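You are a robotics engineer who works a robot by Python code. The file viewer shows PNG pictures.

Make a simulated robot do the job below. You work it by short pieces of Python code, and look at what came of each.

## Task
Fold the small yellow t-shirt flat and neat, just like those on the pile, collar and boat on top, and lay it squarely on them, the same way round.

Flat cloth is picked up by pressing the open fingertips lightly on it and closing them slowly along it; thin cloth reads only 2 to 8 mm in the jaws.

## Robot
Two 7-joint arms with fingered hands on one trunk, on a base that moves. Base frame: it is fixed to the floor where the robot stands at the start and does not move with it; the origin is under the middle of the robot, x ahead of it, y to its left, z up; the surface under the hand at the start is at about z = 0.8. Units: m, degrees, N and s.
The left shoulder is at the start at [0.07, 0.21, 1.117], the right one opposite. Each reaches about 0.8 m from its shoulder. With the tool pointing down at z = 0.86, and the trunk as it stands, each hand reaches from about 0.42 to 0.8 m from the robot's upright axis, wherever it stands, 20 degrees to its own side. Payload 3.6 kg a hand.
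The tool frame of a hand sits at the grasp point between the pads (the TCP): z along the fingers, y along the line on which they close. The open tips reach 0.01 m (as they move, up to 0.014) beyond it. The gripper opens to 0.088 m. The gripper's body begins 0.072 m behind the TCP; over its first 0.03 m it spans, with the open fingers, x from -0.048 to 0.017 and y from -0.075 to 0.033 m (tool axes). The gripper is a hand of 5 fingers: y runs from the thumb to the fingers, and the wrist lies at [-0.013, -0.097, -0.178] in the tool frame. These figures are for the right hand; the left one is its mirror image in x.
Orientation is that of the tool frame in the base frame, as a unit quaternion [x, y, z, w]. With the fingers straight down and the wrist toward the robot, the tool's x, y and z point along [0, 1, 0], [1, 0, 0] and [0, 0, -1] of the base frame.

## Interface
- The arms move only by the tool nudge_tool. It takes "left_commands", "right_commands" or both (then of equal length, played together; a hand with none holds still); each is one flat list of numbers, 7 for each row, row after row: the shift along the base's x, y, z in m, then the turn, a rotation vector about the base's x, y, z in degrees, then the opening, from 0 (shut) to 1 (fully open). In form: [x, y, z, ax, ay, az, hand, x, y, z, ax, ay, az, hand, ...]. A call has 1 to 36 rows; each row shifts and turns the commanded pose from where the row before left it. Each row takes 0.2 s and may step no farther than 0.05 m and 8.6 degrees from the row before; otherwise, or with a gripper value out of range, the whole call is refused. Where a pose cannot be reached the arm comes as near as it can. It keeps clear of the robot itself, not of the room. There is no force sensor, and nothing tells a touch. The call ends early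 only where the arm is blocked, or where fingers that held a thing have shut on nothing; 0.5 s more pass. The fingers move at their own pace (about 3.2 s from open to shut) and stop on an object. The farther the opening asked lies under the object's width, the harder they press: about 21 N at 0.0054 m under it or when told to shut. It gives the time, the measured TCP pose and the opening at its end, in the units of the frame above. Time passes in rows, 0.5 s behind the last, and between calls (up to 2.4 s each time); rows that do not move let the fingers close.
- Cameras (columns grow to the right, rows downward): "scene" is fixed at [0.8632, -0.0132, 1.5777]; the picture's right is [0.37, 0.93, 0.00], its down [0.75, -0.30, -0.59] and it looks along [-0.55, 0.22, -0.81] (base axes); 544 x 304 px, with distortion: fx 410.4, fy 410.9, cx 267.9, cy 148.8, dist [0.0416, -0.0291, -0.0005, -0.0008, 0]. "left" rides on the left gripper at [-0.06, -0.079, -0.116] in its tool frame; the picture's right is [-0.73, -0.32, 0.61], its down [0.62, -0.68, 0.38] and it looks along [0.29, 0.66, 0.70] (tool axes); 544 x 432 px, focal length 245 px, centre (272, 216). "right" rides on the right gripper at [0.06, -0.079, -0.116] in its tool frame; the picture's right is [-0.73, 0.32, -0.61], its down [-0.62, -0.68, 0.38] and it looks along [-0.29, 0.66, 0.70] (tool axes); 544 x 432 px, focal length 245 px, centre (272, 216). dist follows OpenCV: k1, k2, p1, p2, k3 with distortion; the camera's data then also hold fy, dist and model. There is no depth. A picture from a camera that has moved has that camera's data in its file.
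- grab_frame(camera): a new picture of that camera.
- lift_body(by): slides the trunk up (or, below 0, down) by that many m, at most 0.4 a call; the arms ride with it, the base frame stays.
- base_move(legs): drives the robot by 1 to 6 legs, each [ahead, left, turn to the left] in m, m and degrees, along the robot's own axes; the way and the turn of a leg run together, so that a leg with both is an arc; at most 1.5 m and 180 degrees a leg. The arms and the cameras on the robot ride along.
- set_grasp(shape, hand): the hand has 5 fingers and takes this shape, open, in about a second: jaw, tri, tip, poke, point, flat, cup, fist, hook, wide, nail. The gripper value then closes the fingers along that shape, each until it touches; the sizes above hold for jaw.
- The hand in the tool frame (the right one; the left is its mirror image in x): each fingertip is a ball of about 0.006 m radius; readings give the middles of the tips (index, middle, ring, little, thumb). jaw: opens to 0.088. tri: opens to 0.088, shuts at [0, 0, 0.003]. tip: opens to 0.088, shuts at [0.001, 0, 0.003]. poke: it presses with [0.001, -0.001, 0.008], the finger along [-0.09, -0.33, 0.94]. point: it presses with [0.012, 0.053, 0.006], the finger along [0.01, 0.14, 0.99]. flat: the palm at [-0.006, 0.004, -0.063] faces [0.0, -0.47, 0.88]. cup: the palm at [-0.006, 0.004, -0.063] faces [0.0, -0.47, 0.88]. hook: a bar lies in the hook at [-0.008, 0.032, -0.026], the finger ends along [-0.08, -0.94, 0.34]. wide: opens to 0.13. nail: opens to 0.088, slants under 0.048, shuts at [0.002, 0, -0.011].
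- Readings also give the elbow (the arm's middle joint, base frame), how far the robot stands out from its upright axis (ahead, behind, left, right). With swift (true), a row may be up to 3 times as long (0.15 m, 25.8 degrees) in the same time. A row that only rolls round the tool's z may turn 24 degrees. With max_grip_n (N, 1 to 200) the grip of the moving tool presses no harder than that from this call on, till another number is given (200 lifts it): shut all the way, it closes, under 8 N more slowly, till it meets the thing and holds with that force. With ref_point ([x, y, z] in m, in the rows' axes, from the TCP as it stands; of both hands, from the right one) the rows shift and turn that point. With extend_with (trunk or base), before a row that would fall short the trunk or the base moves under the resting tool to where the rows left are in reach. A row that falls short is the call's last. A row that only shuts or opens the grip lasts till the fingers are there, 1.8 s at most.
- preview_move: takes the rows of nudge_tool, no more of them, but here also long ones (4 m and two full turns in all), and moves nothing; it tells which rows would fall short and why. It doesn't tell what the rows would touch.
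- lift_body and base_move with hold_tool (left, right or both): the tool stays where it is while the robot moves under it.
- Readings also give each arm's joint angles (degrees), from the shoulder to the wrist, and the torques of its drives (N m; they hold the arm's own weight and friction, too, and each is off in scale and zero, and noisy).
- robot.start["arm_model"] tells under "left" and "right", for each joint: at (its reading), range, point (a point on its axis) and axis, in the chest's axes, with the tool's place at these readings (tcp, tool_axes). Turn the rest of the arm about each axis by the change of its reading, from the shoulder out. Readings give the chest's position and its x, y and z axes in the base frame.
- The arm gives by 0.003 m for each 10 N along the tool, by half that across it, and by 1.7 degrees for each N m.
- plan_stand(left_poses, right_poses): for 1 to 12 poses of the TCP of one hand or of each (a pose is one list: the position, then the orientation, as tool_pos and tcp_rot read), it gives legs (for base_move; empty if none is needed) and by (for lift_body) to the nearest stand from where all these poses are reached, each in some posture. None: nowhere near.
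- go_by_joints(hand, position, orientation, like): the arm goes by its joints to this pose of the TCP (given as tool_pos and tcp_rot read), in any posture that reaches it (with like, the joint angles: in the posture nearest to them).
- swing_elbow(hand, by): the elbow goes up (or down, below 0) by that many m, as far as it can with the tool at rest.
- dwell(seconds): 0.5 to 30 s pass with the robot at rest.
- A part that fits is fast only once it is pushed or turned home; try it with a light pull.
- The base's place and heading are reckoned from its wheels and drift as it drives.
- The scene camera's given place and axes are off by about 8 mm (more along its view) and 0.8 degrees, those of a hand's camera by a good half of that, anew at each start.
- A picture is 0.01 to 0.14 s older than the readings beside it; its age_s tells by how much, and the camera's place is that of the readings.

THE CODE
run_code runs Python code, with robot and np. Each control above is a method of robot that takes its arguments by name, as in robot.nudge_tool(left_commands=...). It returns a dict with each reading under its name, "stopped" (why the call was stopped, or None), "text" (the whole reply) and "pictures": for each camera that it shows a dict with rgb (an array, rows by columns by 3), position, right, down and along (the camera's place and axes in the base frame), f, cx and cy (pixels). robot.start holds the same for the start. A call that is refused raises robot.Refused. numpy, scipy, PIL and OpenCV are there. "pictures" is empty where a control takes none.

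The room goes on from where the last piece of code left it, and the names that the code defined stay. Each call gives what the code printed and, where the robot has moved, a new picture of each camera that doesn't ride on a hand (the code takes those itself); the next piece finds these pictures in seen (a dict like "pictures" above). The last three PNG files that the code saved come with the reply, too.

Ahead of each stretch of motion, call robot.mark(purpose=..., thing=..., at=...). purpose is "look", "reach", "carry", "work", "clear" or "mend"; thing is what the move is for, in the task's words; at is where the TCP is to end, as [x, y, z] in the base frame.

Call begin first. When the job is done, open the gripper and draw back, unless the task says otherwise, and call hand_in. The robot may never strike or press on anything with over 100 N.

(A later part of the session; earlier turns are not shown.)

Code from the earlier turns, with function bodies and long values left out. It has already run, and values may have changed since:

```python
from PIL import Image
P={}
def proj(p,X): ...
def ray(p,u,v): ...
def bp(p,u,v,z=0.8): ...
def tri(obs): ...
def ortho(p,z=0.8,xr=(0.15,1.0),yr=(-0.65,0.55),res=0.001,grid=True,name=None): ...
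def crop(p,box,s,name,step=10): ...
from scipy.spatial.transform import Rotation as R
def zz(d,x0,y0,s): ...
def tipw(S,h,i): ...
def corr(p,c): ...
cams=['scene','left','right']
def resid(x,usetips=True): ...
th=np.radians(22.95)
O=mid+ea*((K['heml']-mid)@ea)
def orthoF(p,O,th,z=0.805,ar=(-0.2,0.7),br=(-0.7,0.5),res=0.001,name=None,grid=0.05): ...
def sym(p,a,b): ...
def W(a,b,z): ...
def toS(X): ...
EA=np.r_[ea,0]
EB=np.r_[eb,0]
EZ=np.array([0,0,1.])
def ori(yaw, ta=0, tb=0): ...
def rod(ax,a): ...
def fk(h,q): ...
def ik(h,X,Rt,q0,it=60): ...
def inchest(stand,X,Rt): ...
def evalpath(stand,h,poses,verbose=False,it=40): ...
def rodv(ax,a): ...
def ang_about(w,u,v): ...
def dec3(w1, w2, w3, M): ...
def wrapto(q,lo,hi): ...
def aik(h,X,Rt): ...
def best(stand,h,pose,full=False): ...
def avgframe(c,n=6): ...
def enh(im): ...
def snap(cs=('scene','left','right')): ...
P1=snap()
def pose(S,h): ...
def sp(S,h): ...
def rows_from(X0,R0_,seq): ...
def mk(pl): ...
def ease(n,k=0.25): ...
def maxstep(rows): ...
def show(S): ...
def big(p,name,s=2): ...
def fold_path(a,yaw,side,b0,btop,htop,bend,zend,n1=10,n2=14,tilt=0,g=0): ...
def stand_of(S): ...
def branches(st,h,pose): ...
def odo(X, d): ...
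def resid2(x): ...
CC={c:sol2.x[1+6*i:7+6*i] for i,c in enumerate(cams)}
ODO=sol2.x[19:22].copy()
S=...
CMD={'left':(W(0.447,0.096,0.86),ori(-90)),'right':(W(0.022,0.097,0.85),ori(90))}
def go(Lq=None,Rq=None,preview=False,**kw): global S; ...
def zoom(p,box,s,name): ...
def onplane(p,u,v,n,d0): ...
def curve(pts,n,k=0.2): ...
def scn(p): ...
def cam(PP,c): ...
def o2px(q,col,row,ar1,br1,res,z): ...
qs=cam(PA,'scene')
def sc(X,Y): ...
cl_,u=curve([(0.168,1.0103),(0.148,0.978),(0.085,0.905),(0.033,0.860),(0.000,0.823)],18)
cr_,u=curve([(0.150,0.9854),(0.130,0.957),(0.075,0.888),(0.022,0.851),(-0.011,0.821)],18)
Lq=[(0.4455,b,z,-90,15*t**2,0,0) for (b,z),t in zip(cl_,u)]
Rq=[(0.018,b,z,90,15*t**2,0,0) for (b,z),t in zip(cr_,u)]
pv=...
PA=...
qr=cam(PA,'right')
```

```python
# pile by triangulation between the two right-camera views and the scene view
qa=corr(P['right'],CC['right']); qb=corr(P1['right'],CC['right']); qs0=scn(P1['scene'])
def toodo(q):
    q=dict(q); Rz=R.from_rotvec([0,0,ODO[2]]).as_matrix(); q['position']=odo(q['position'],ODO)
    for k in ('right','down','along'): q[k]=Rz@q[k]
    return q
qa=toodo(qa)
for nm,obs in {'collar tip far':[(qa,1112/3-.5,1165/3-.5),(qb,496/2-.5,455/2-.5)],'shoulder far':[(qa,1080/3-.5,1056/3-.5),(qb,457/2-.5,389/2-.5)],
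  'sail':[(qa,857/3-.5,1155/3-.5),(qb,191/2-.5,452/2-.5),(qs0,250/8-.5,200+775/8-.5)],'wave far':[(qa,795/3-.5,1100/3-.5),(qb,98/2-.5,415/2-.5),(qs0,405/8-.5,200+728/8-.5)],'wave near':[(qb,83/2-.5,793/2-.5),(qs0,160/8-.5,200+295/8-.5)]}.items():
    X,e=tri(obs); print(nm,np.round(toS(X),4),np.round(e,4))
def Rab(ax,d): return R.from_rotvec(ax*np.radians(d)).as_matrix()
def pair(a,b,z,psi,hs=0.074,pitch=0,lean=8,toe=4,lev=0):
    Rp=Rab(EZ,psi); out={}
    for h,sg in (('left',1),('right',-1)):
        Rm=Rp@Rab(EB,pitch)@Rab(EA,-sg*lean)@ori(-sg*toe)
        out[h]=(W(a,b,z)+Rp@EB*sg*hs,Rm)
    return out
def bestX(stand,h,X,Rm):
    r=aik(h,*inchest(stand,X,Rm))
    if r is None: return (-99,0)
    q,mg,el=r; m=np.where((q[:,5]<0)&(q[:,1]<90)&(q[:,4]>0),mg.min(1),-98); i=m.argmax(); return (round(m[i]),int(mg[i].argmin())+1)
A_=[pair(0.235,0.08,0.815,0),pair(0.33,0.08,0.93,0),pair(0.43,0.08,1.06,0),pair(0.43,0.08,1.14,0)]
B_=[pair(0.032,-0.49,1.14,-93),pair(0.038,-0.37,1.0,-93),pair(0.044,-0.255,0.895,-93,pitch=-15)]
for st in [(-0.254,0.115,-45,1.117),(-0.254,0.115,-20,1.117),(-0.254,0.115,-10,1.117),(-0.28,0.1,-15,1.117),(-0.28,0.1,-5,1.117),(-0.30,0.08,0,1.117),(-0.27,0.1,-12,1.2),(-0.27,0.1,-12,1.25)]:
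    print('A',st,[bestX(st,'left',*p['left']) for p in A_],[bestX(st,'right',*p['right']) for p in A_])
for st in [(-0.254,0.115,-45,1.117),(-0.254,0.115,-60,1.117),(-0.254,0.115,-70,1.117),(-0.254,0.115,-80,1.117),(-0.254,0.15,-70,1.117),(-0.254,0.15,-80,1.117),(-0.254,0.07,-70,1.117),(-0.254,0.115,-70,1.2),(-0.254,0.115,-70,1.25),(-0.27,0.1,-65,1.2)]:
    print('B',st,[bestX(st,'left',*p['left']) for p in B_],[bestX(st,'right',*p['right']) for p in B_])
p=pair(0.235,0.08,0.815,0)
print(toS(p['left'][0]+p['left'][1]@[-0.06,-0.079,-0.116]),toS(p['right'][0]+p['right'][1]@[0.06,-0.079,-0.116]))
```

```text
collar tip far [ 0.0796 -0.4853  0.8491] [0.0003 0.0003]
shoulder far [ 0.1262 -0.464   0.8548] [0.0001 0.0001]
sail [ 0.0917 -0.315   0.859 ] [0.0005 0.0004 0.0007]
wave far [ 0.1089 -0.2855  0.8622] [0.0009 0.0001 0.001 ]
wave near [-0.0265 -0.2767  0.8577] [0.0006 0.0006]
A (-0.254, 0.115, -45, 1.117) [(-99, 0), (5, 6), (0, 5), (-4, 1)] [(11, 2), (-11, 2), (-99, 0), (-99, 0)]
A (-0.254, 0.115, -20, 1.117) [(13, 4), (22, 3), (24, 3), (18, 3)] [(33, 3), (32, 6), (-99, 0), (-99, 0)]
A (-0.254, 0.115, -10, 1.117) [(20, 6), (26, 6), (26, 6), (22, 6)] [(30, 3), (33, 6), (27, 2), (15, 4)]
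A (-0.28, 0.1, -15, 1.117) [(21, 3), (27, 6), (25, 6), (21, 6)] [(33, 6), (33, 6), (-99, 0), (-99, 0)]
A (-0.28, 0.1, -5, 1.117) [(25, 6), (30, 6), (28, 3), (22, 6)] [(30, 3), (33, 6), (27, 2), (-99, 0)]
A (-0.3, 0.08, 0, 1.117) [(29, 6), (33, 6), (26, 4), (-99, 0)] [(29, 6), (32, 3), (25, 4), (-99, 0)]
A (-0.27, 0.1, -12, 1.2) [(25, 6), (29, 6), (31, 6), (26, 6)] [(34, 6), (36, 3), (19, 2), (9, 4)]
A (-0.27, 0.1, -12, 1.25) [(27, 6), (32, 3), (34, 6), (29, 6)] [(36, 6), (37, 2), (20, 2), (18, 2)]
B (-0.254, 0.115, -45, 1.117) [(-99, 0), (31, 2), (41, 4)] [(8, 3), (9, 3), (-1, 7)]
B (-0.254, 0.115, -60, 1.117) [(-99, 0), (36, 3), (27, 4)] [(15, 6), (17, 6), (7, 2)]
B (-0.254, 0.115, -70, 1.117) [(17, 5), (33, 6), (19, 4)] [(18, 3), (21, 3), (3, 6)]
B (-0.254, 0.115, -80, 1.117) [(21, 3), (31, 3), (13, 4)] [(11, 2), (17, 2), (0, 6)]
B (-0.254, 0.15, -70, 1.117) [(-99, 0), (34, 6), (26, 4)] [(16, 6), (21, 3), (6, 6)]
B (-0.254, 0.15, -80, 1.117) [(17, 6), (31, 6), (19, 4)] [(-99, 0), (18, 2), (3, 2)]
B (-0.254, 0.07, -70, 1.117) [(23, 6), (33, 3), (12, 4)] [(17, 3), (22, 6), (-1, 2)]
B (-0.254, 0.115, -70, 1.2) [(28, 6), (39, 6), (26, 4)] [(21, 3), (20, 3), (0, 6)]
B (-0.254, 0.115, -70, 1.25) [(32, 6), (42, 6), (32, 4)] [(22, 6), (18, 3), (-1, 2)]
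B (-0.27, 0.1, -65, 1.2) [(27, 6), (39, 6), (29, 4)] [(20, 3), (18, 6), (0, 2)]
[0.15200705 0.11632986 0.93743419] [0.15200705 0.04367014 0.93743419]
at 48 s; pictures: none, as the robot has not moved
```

```python
def goX(seqs,preview=False,**kw):
    global S
    args={h+'_commands':rows_from(*CMD[h],sq) for h,sq in seqs.items()}
    if preview:
        print({h:maxstep(v) for h,v in args.items()}); t=robot.preview_move(**args)['text']; print(t); return t.startswith('every row')
    S=robot.nudge_tool(**args,**kw)
    for h,sq in seqs.items(): CMD[h]=sq[-1][:2]
    show(S)
    if S['stopped']: print(S['text'])
    return S
def slerp(Ra,Rb,u): return R.from_rotvec(R.from_matrix(Rb@Ra.T).as_rotvec()*u).as_matrix()@Ra
robot.mark(purpose='clear',thing='yellow t-shirt, right fold',at=list(W(0.445,-0.005,0.88)))
seq=[(0.5,0.0,0.0,0.0),(1,0.0,0.000,0.12),(1,0.001,0.002,0.2),(1,0.002,0.005,0.28),(1,0.004,0.009,0.36),(1,0.006,0.016,0.44),(1,0.007,0.030,0.5)]
Ls=mk([(0.4455-0.001*e,0.0-0.003*e-db,0.823-0.001*e+dz,-90,15,0,g) for e,db,dz,g in seq])
Rs=mk([(0.018+0.001*e,-0.011-0.007*e-db,0.821-0.001*e+dz,90,15+3*e,0,g) for e,db,dz,g in seq])
ax=np.array([S['robot x, y, heading'][0],S['robot x, y, heading'][1],0]); TURN=35.5
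tg=pair(0.235,0.08,0.925,0); Rt=Rab(EZ,-TURN)
tg={h:(ax+Rt@(tg[h][0]-ax),Rt@tg[h][1]) for h in tg}
print({h:np.round(toS(tg[h][0]),3) for h in tg})
n=18; u=ease(n,0.2); L2=[];R2=[]
for h,sq,out in (('left',Ls,L2),('right',Rs,R2)):
    X0,Ra,_=sq[-1]
    for i,t in enumerate(u):
        tz=min(1,(i+1)/6); tz=1-(1-tz)**2
        X=X0+(tg[h][0]-X0)*t; X[2]=X0[2]+(tg[h][0][2]-X0[2])*tz
        out.append((X,slerp(Ra,tg[h][1],t),0.66))
ok=goX({'left':Ls+L2,'right':Rs+R2},preview=True)
```

```text
{'left': array([ 0.166, -0.14 ,  0.925]), 'right': array([ 0.08 , -0.26 ,  0.925])}
{'left_commands': (np.float64(0.0232), np.float64(3.58)), 'right_commands': (np.float64(0.0235), np.float64(7.99))}
every row is in reach
left fingertips at the last pose, as now bent (base frame): [[0.529, -0.12, 0.921], [0.528, -0.109, 0.921], [0.528, -0.095, 0.921], [0.532, -0.082, 0.93], [0.519, -0.118, 0.926]]
right fingertips at the last pose, as now bent (base frame): [[0.498, -0.256, 0.923], [0.494, -0.271, 0.922], [0.487, -0.283, 0.922], [0.487, -0.297, 0.931], [0.487, -0.259, 0.928]]
at 48 s; pictures: scene
```

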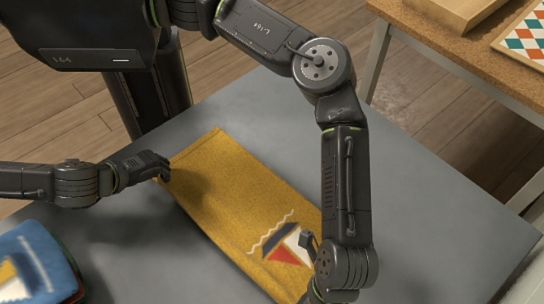

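```python
goX({'left':Ls,'right':Rs})
PA=snap(); big(PA['left'],'l.png'); big(PA['right'],'r.png')
```

```text
t 49.8 stopped None
left [ 0.4445 -0.0099  0.8521] -90.2 [14.9  0.2] w 0.0433
   q [98.7, 53.0, -121.3, 60.1, 125.0, -56.4, -49.6] tq [13.85, -0.94, 4.36, -1.76, 0.18, 0.16, -0.01]
   tips [[-0.0045, 0.0279, 0.003], [0.009, 0.0284, 0.0029], [0.023, 0.0278, 0.0004], [0.0362, 0.0295, -0.01], [0.0002, -0.0291, 0.0016]]
right [ 0.0183 -0.0238  0.8508] 90.1 [18.  0.] w 0.0426
   q [66.7, 19.2, -87.2, 103.6, 115.4, -59.5, -65.3] tq [12.68, -0.77, 6.08, 1.41, 0.61, 0.34, 0.03]
   tips [[0.0047, 0.028, 0.0042], [-0.0088, 0.0284, 0.0026], [-0.0228, 0.0271, 0.0014], [-0.0352, 0.0291, -0.0097], [0.0003, -0.0288, 0.0029]]
chest [0.0326, -0.0466, 1.1176] [0.0289, -0.047, -22.5]
at 50 s; pictures: scene, l.png, r.png
```

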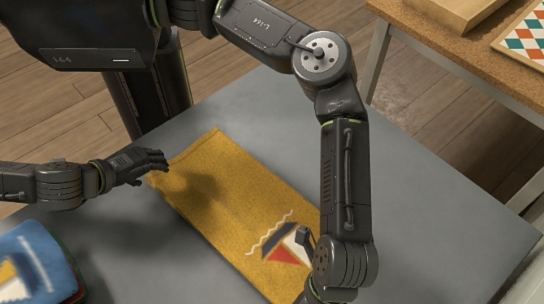

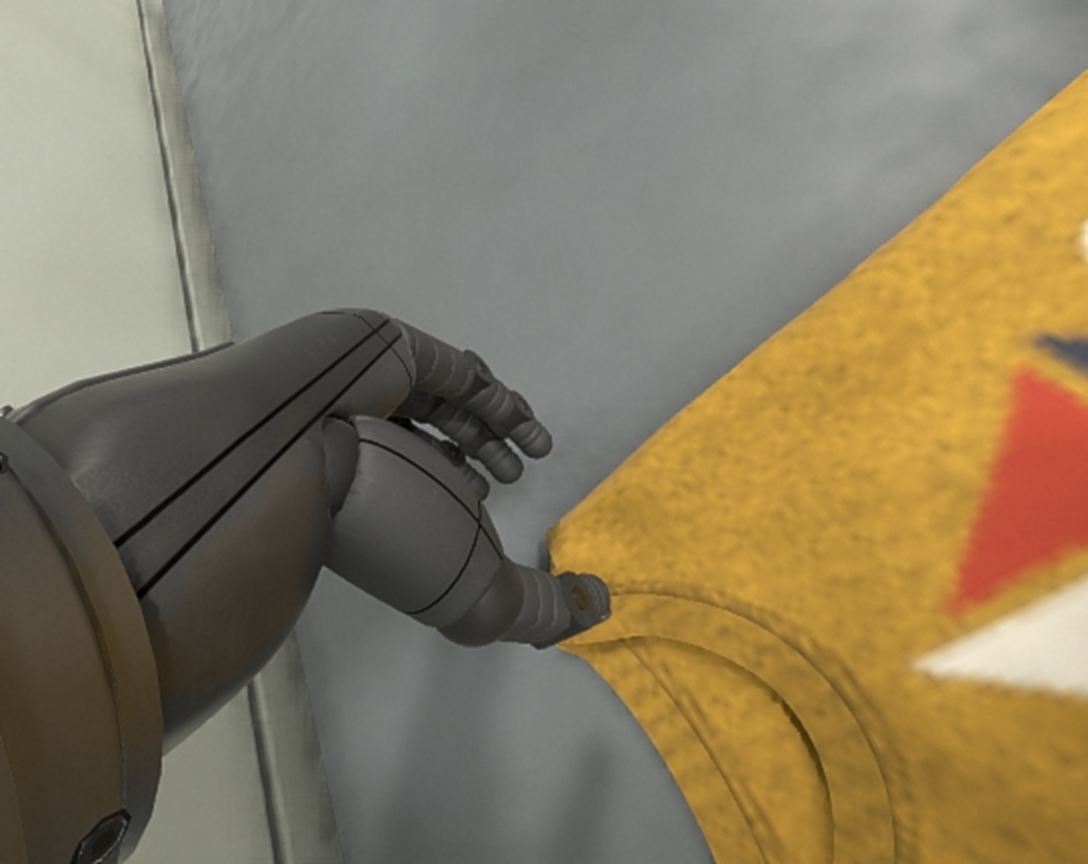

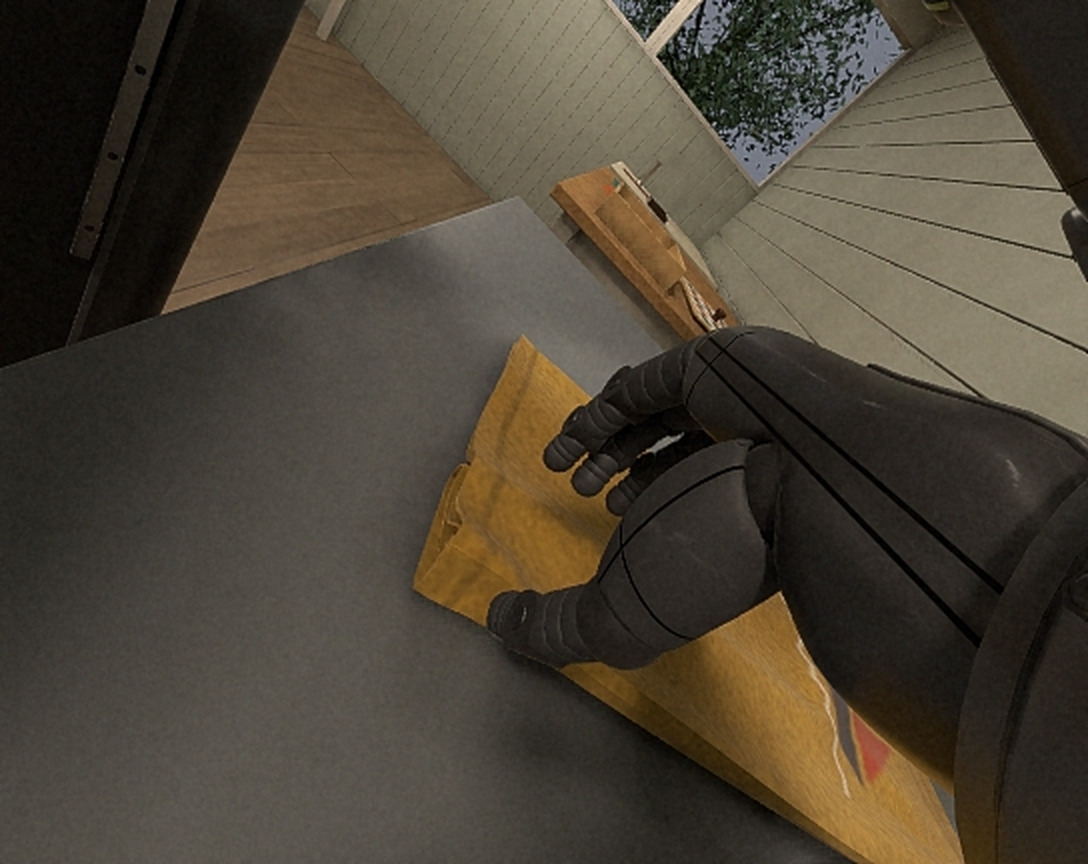

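```python
robot.mark(purpose='reach',thing='yellow t-shirt, middle fold line at both edges',at=list(W(0.235,0.08,0.815)))
goX({'left':L2,'right':R2})
PA={c:avgframe(c,4) for c in cams}; P12=PA; S12=S
orthoF(cam(PA,'scene'),O,th,z=0.81,ar=(-0.06,0.55),br=(-0.15,0.3),res=0.0006,name='a.png')
big(PA['left'],'l.png'); big(PA['right'],'r.png')
```

```text
t 54.7 stopped None
left [ 0.166  -0.139   0.9252] -39.7 [-6.2  4.6] w 0.057
   q [111.4, 46.5, -117.5, 128.9, 53.8, -65.9, 101.6] tq [10.56, -1.02, 4.9, -0.99, -0.51, 0.09, -0.02]
   tips [[-0.0051, 0.0357, 0.0028], [0.0092, 0.0344, 0.0033], [0.024, 0.0356, 0.0009], [0.0358, 0.0365, -0.0113], [-0.0002, -0.0367, 0.002]]
right [ 0.0792 -0.2594  0.9261] -31.5 [ 6.5 -4.4] w 0.0585
   q [90.4, 35.5, -93.4, 115.8, 55.0, -67.3, 76.9] tq [13.49, 0.74, 6.42, -0.31, -0.37, 0.33, 0.02]
   tips [[0.0054, 0.0348, 0.0041], [-0.0097, 0.0354, 0.0026], [-0.0226, 0.0354, 0.0013], [-0.035, 0.0334, -0.0104], [-0.0001, -0.0356, 0.0033]]
chest [0.0319, -0.0475, 1.1167] [0.0289, -0.047, -22.5]
at 55 s; pictures: scene, a.png, l.png, r.png
```

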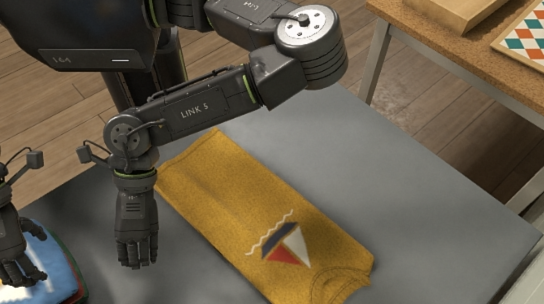

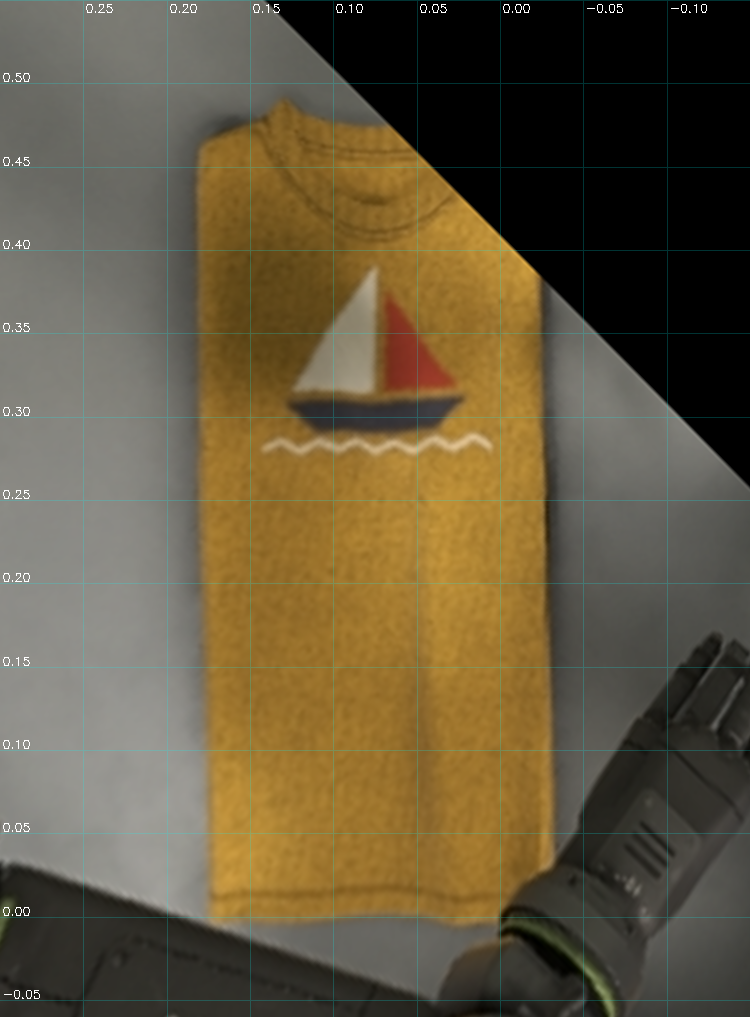

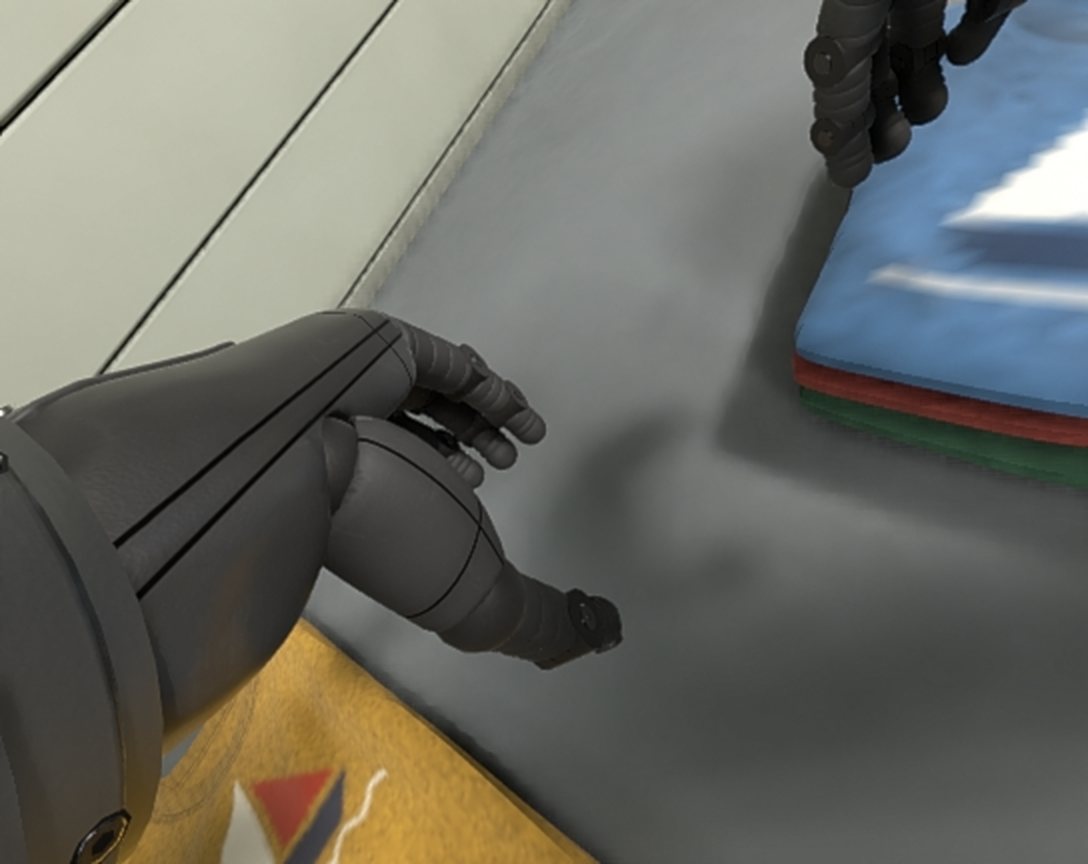

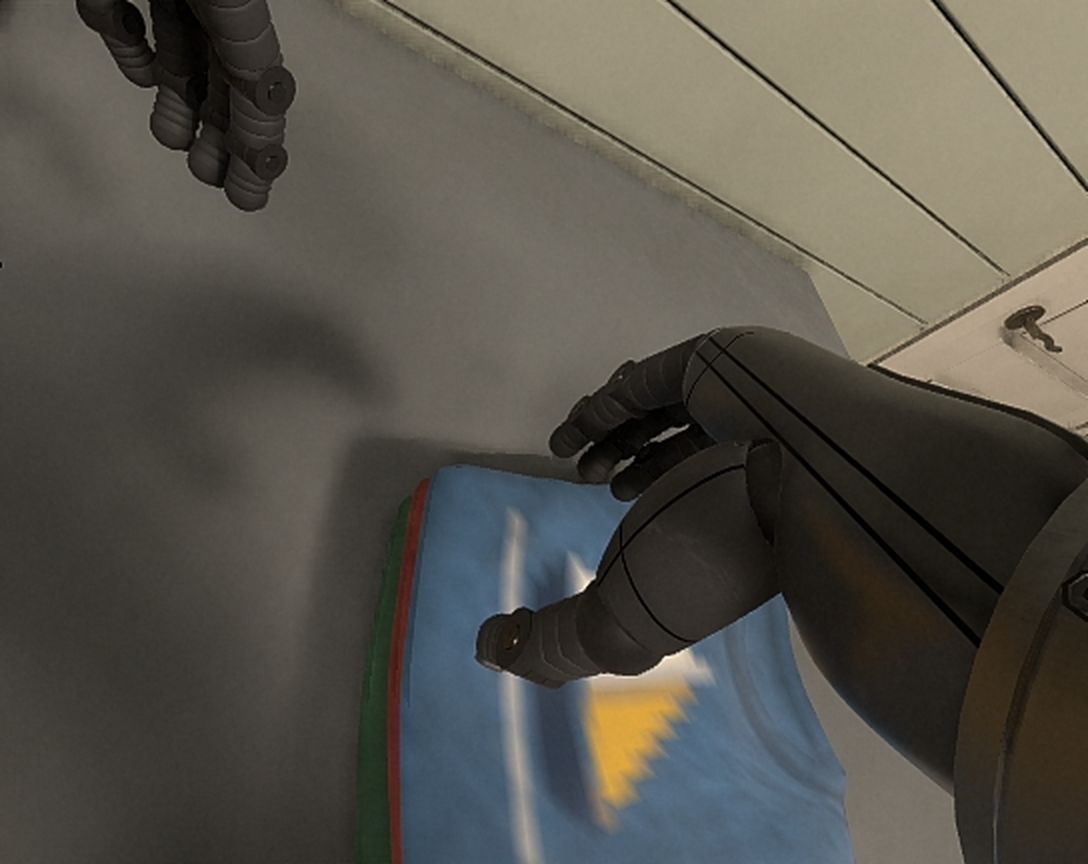

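```python
def resync(Sa,Sb):
    xa=Sa['robot x, y, heading']; xb=Sb['robot x, y, heading']; Rt=Rab(EZ,xb[2]-xa[2])
    for h in CMD:
        X,Rm=CMD[h]; CMD[h]=(np.array([xb[0],xb[1],0])+Rt@(X-np.array([xa[0],xa[1],0])),Rt@Rm)
        print(h,'cmd',np.round(toS(CMD[h][0]),4))
Sa=S; S=robot.base_move(legs=[[0,0,TURN]]); show(S); resync(Sa,S)
PA={c:avgframe(c,4) for c in cams}; P13=PA; S13=S
ims=[orthoF(cam(PA,c),O,th,z=0.81,ar=(0.0,0.55),br=(-0.1,0.25),res=0.0006) for c in ('left','right')]+[orthoF(cam(P12,'scene'),O,th,z=0.81,ar=(0.0,0.55),br=(-0.1,0.25),res=0.0006)]
Image.fromarray(np.hstack(ims)).save('a.png')
big(PA['left'],'l.png'); big(PA['right'],'r.png')
```

```text
t 56.9 stopped None
left [0.2349 0.1549 0.9248] -4.0 [-7.8  0.2] w 0.057
   q [111.4, 46.5, -117.5, 128.8, 53.7, -65.9, 101.6] tq [11.16, -1.67, 5.08, -1.04, -0.4, 0.02, -0.02]
   tips [[-0.0051, 0.0357, 0.0028], [0.0092, 0.0344, 0.0033], [0.024, 0.0356, 0.0009], [0.0358, 0.0365, -0.0113], [-0.0002, -0.0367, 0.002]]
right [0.2342 0.0066 0.9261] 4.2 [7.9 0.2] w 0.0585
   q [90.4, 35.5, -93.4, 115.8, 55.0, -67.3, 76.9] tq [13.23, 0.84, 6.46, -0.1, -0.37, 0.36, 0.03]
   tips [[0.0054, 0.0348, 0.0041], [-0.0097, 0.0354, 0.0026], [-0.0226, 0.0354, 0.0013], [-0.035, 0.0334, -0.0104], [-0.0001, -0.0356, 0.0033]]
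chest [0.032, -0.046, 1.1167] [0.0286, -0.0497, 13.0]
left cmd [0.2337 0.1516 0.925 ]
right cmd [0.2337 0.0036 0.925 ]
at 57 s; pictures: scene, a.png, l.png, r.png
```

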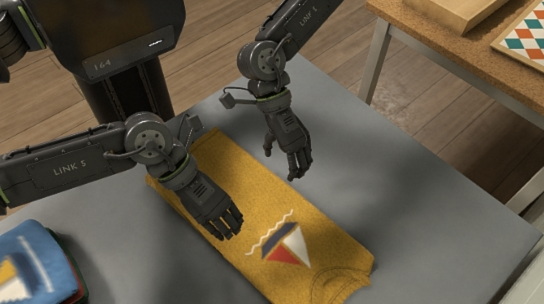

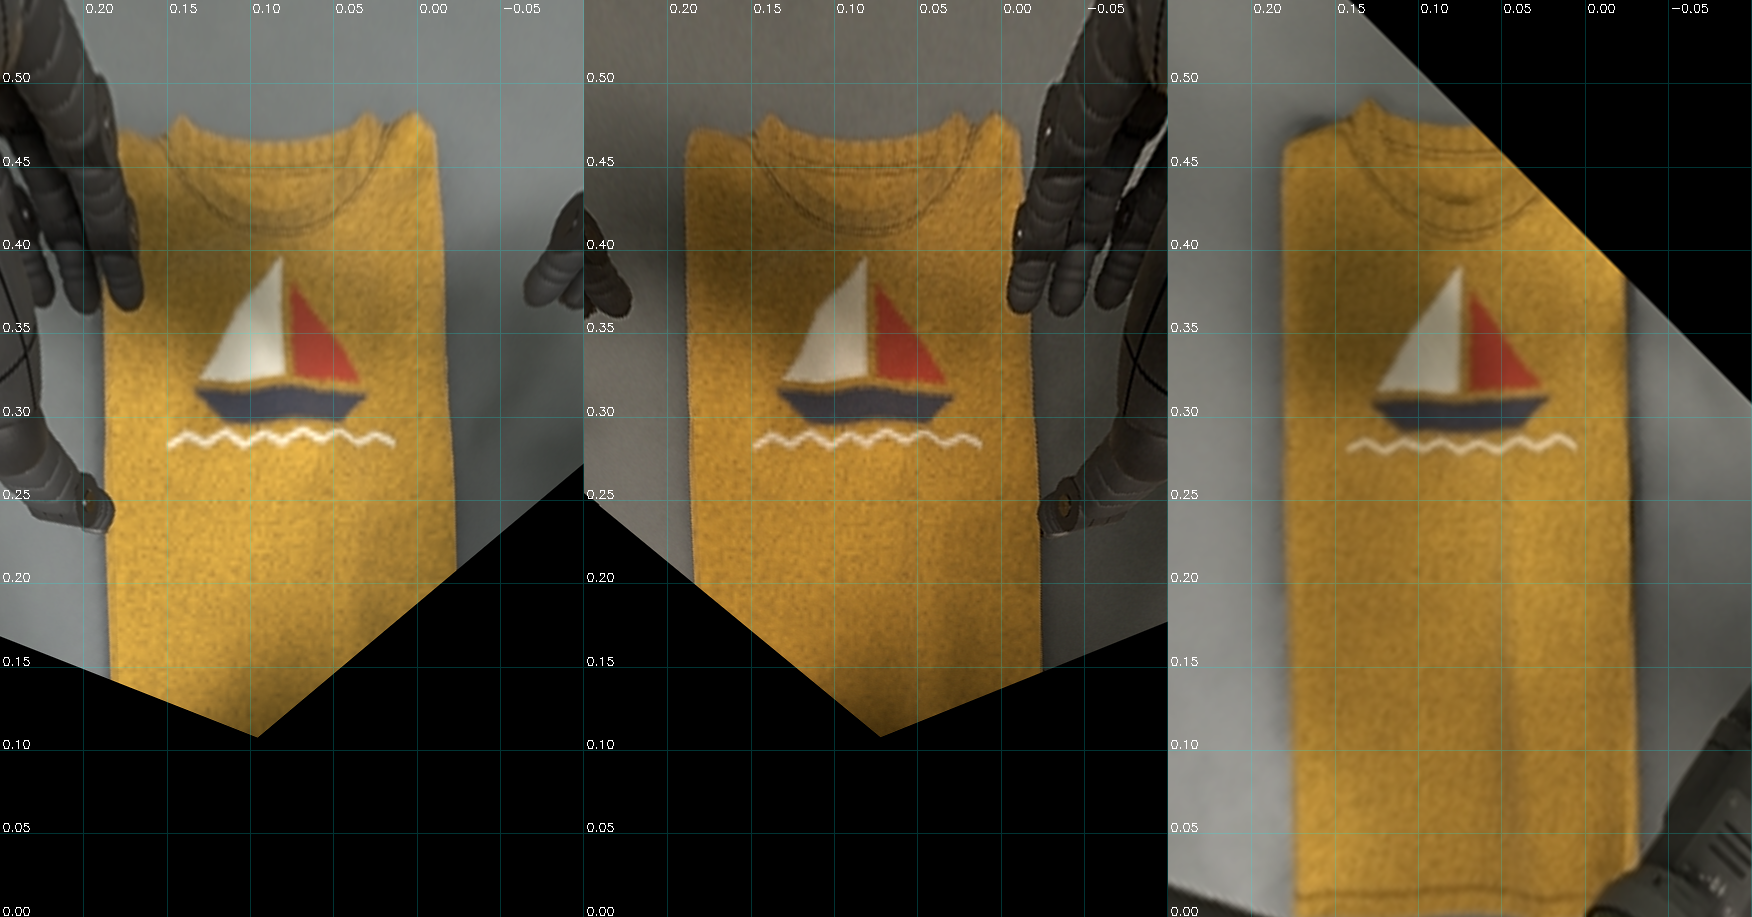

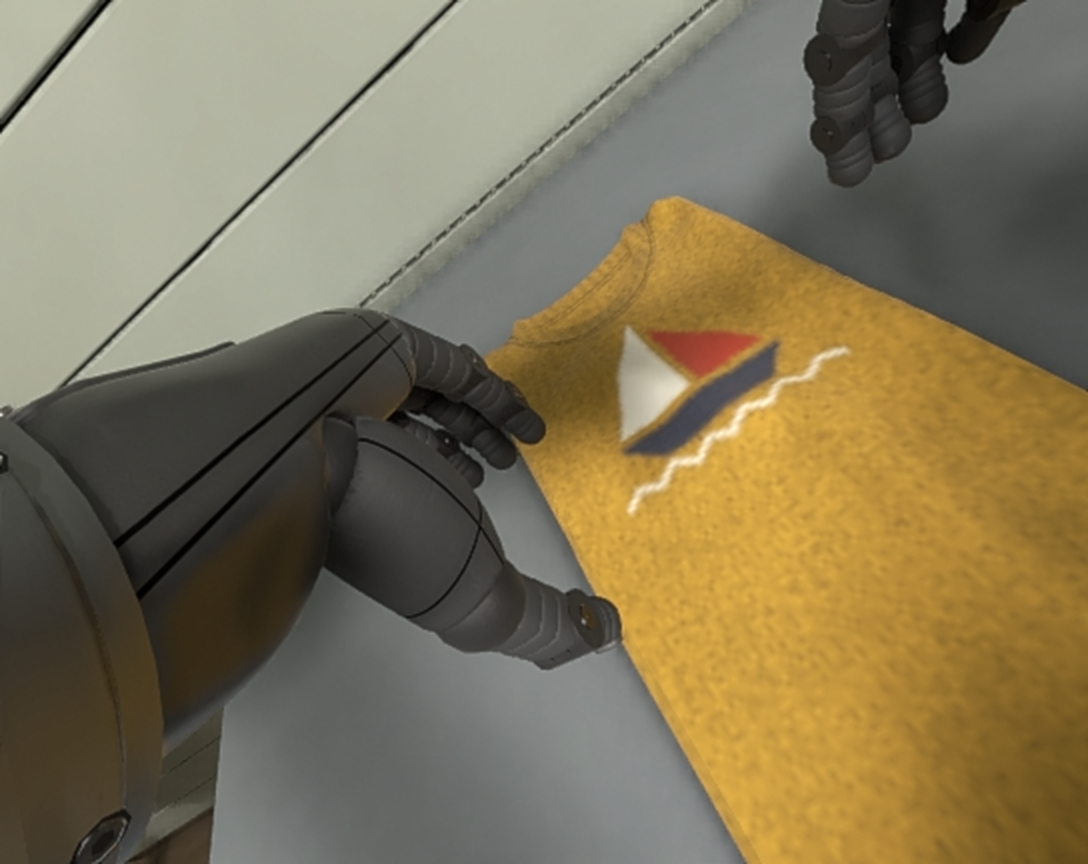

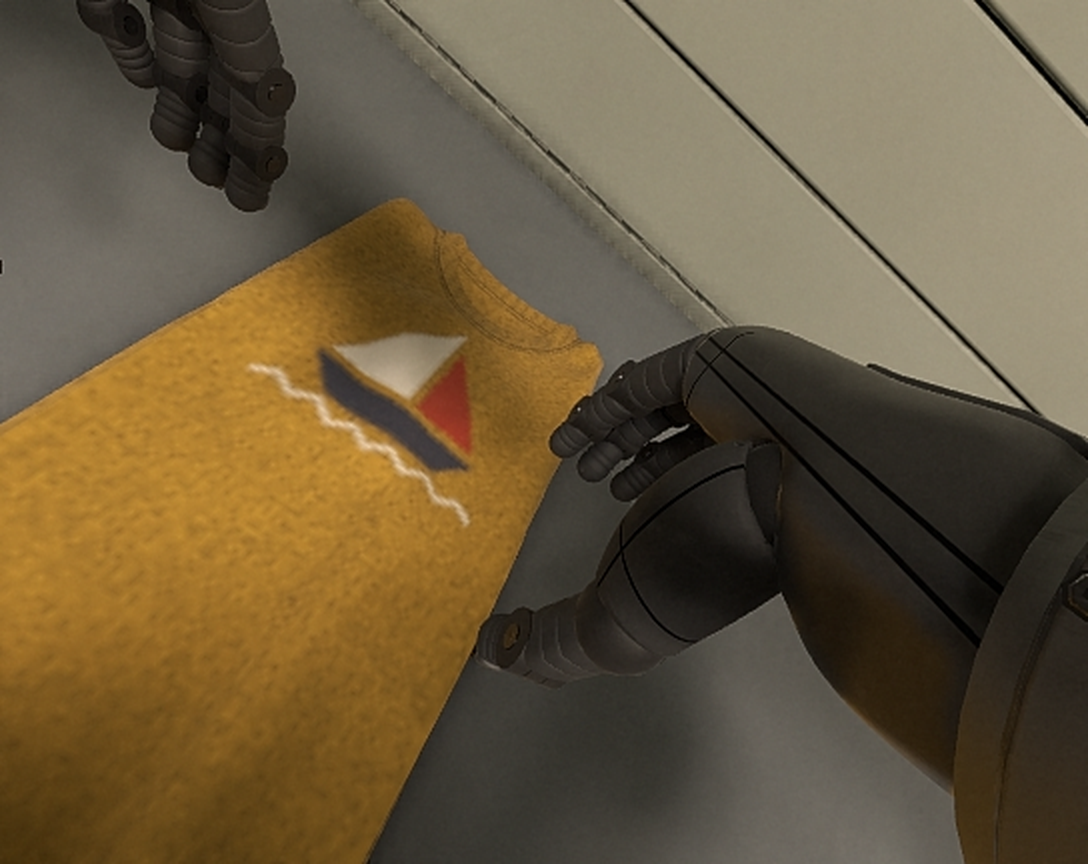

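```python
for h in CMD: CMD[h]=(np.array(S[h+'_tool_pos']),CMD[h][1])
def goP(pl,**kw):
    seqs={'left':[],'right':[]}
    for p,g in pl:
        for h in seqs: seqs[h].append((*p[h],g))
    return goX(seqs,**kw)
us=[0.08,0.24,0.44,0.64,0.8,0.91,0.97,1.0]
goP([(pair(0.234,0.081+0.001*u,0.9255+(0.813-0.9255)*u,1.3*u,hs=0.074+0.002*u,pitch=-1.7*u),0.66) for u in us])
PA=snap(); big(PA['left'],'l.png'); big(PA['right'],'r.png')
```

```text
t 59.2 stopped None
left [0.2316 0.1579 0.8141] -2.6 [-7.7 -1.8] w 0.057
   q [94.7, 43.0, -122.9, 124.7, 30.5, -65.2, 113.6] tq [10.62, -0.75, 4.13, 0.26, -0.13, 0.14, -0.06]
   tips [[-0.0051, 0.0357, 0.0028], [0.0092, 0.0344, 0.0033], [0.024, 0.0356, 0.0009], [0.0358, 0.0365, -0.0113], [-0.0002, -0.0367, 0.002]]
right [0.2355 0.0062 0.8138] 5.6 [ 7.8 -1.4] w 0.0585
   q [77.6, 34.2, -100.1, 110.9, 36.2, -58.4, 81.1] tq [11.8, 1.1, 5.3, 0.86, -0.18, 0.2, 0.03]
   tips [[0.0054, 0.0348, 0.0041], [-0.0097, 0.0354, 0.0026], [-0.0226, 0.0354, 0.0013], [-0.035, 0.0334, -0.0104], [-0.0001, -0.0356, 0.0033]]
chest [0.0314, -0.0459, 1.1169] [0.0286, -0.0497, 13.0]
at 59 s; pictures: scene, l.png, r.png
```

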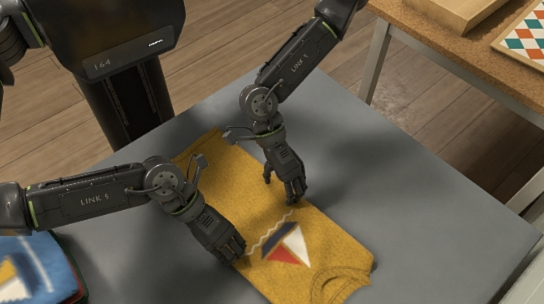

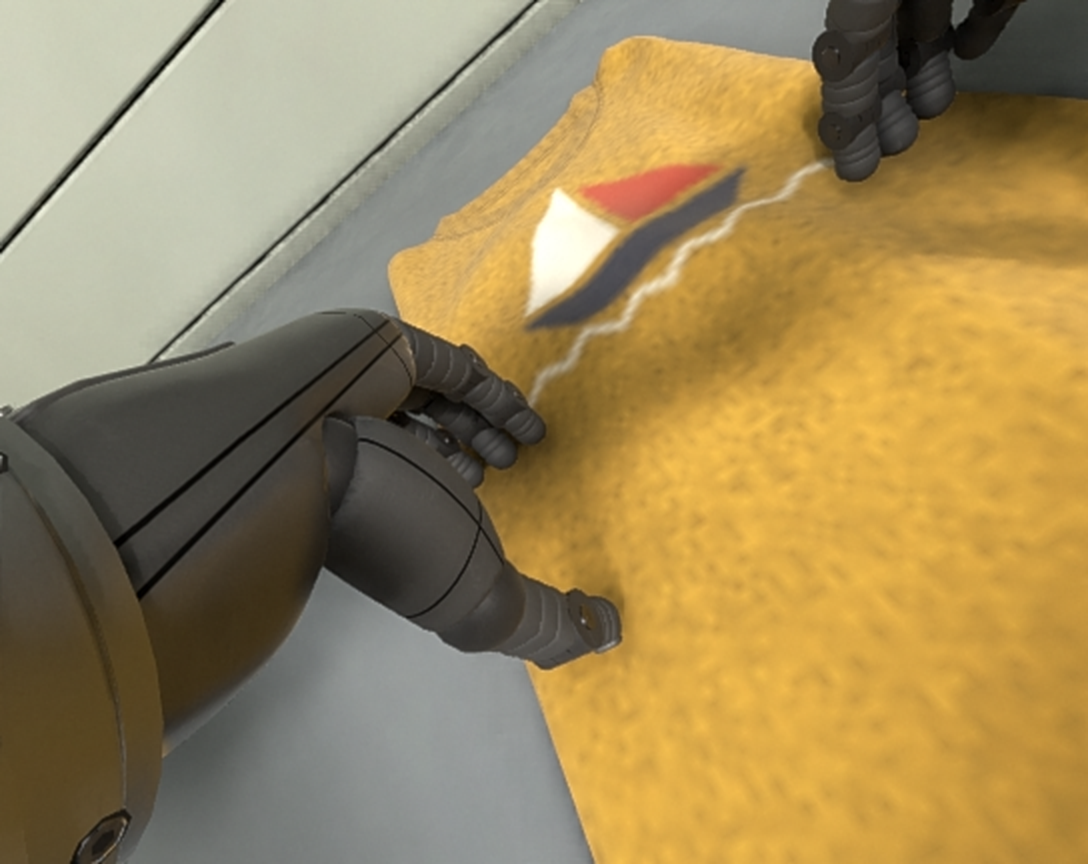

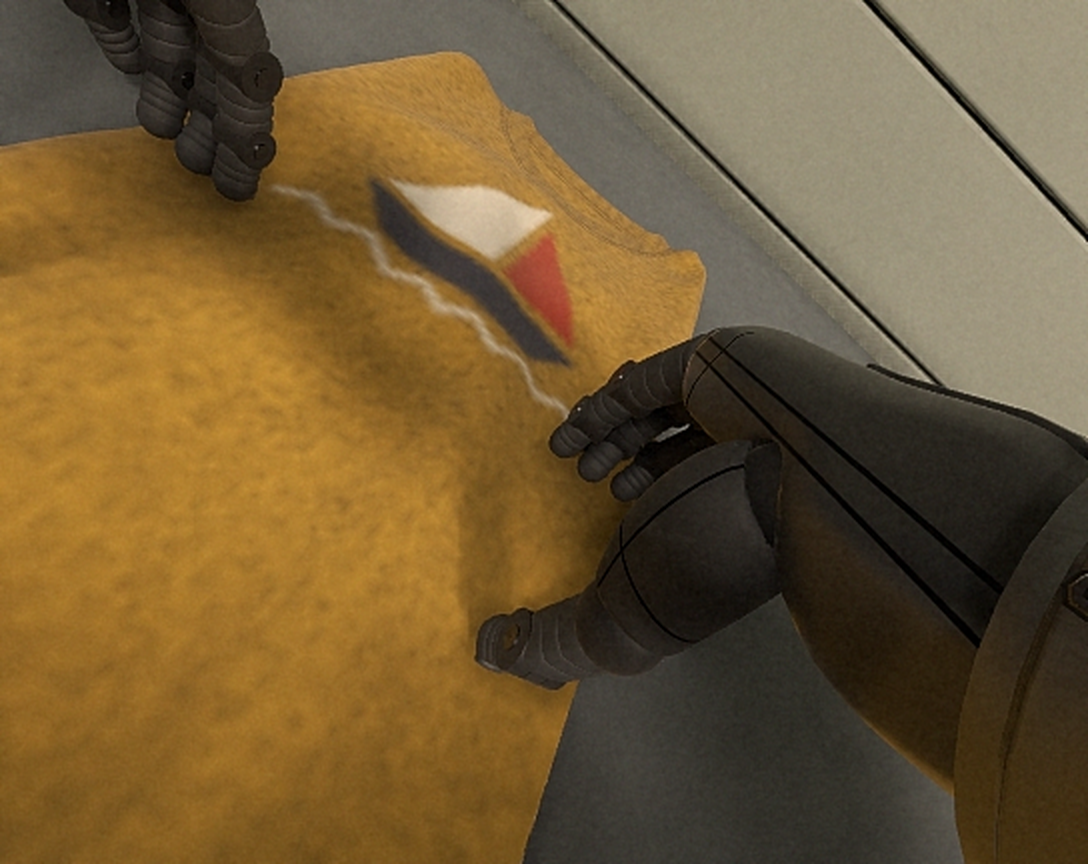

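```python
robot.mark(purpose='work',thing='yellow t-shirt: pinch the middle fold line and lift it to fold the shirt in half',at=list(W(0.42,0.082,1.11)))
g2=[0.66]+list(np.round(np.arange(0.60,0.04,-0.05),2))+[0.0]
goP([(pair(0.234,0.082,0.8113,1.3,hs=0.076,pitch=-1.7),g) for g in g2])
PA={c:avgframe(c,3) for c in cams}; big(PA['left'],'l.png'); big(PA['right'],'r.png'); zoom(PA['scene'],(130,110,400,304),4,'s.png')
```

```text
t 65.1 stopped None
left [0.2323 0.1578 0.8132] -2.6 [-7.7 -2.2] w 0.0122
   q [94.4, 43.0, -122.9, 124.5, 30.1, -65.2, 113.7] tq [8.97, -0.41, 3.11, 0.57, 0.27, 0.09, -0.05]
   tips [[-0.006, 0.014, 0.0032], [0.0085, 0.013, 0.0032], [0.0238, 0.0089, 0.0007], [0.0354, 0.0103, -0.0095], [-0.0017, -0.0016, -0.0024]]
right [0.2357 0.0064 0.8131] 5.6 [ 7.9 -1.4] w 0.008
   q [77.4, 34.2, -100.1, 110.8, 36.0, -58.2, 81.1] tq [11.49, 1.38, 4.25, 0.55, 0.2, 0.02, 0.0]
   tips [[0.0049, 0.0129, 0.0042], [-0.0096, 0.0106, 0.0023], [-0.0237, 0.0064, 0.0016], [-0.0365, 0.0072, -0.0098], [0.0019, -0.0033, -0.0006]]
chest [0.031, -0.0459, 1.1169] [0.0286, -0.0497, 13.0]
at 65 s; pictures: scene, l.png, r.png, s.png
```

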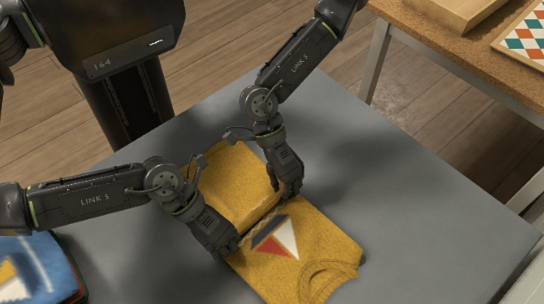

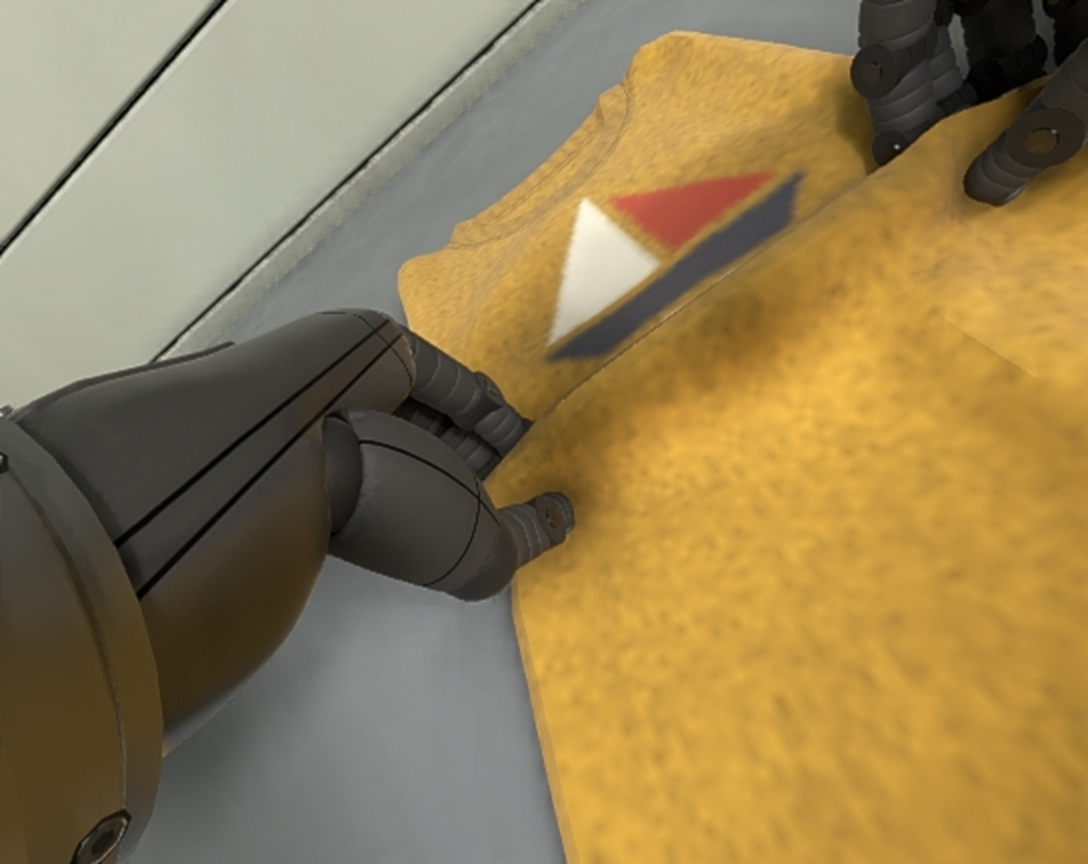

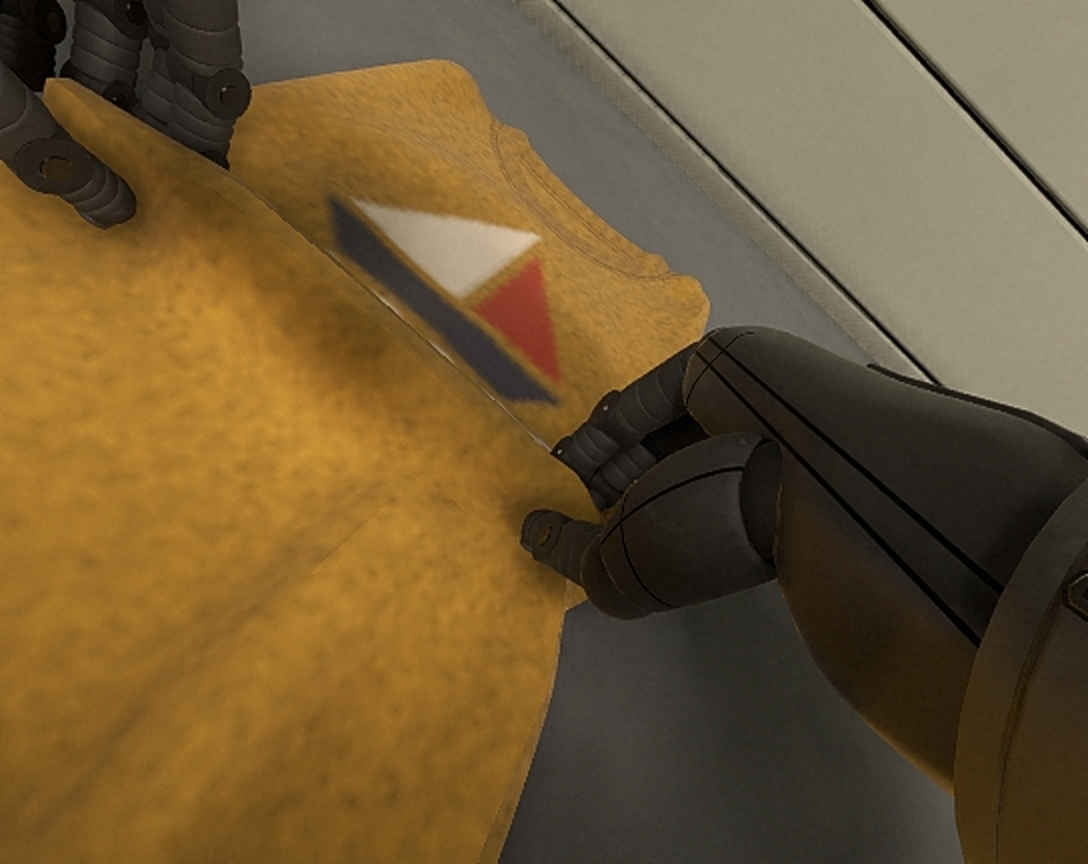

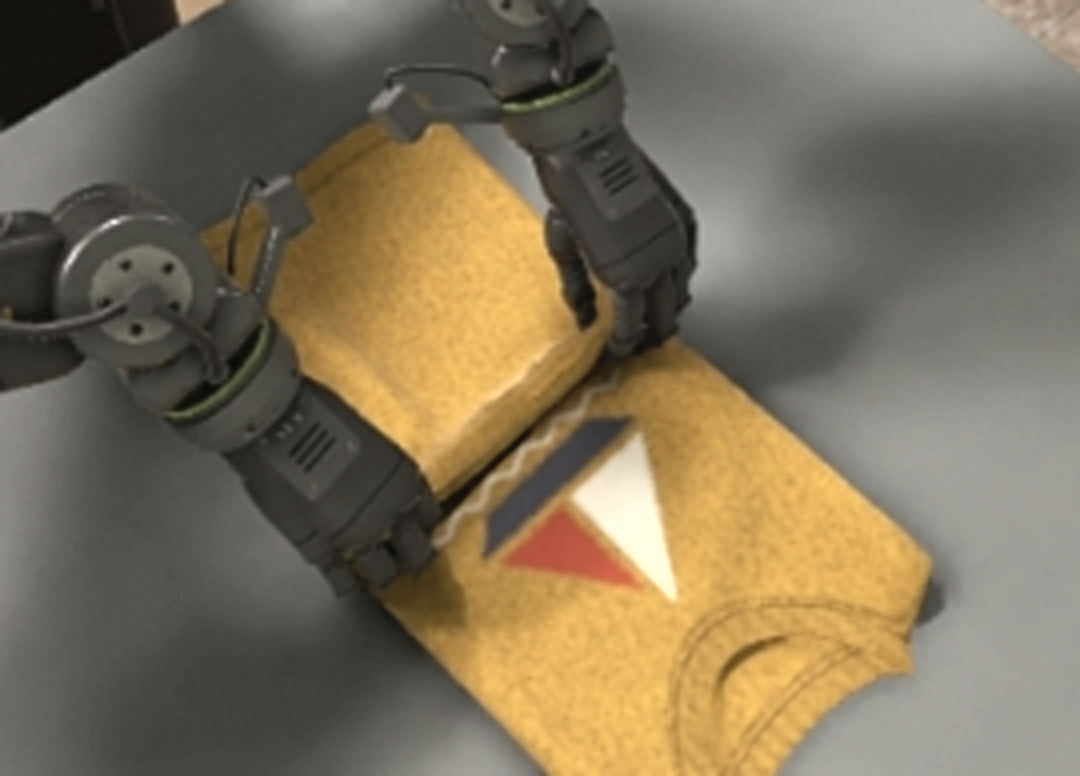

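```python
us=[0.05,0.15,0.30,0.48,0.68,0.86,1.0]
dirv=np.array([np.cos(np.radians(1.3)),np.sin(np.radians(1.3))])
goP([(pair(0.234+0.065*u**1.3*dirv[0],0.082+0.065*u**1.3*dirv[1],0.8113+0.085*u,1.3,hs=0.076+0.001*u,pitch=-1.7*(1-u)),0) for u in us])
PA={c:avgframe(c,3) for c in cams}; big(PA['left'],'l.png'); big(PA['right'],'r.png'); zoom(PA['scene'],(130,110,400,304),4,'s.png')
```

```text
t 67.2 stopped None
left [0.2972 0.1605 0.8963] -2.7 [-7.8 -0.1] w 0.0087
   q [107.5, 43.5, -119.9, 115.2, 52.9, -57.9, 96.4] tq [12.78, -0.8, 5.54, -1.3, -0.46, 0.04, 0.0]
   tips [[-0.0038, 0.0135, 0.0047], [0.0087, 0.0109, 0.0032], [0.0231, 0.0061, 0.0002], [0.0361, 0.0068, -0.0096], [-0.0018, -0.0027, -0.0005]]
right [0.3002 0.007  0.8964] 5.6 [7.6 0.2] w 0.0065
   q [88.2, 29.1, -95.7, 98.6, 56.6, -58.3, 67.4] tq [15.54, 0.22, 6.67, -0.48, -0.37, 0.38, 0.06]
   tips [[0.0063, 0.012, 0.0042], [-0.0095, 0.0095, 0.0022], [-0.0233, 0.0054, 0.0015], [-0.0359, 0.0049, -0.0098], [0.0031, -0.003, -0.0004]]
chest [0.0322, -0.0455, 1.1164] [0.0286, -0.0497, 13.0]
at 67 s; pictures: scene, l.png, r.png, s.png
```

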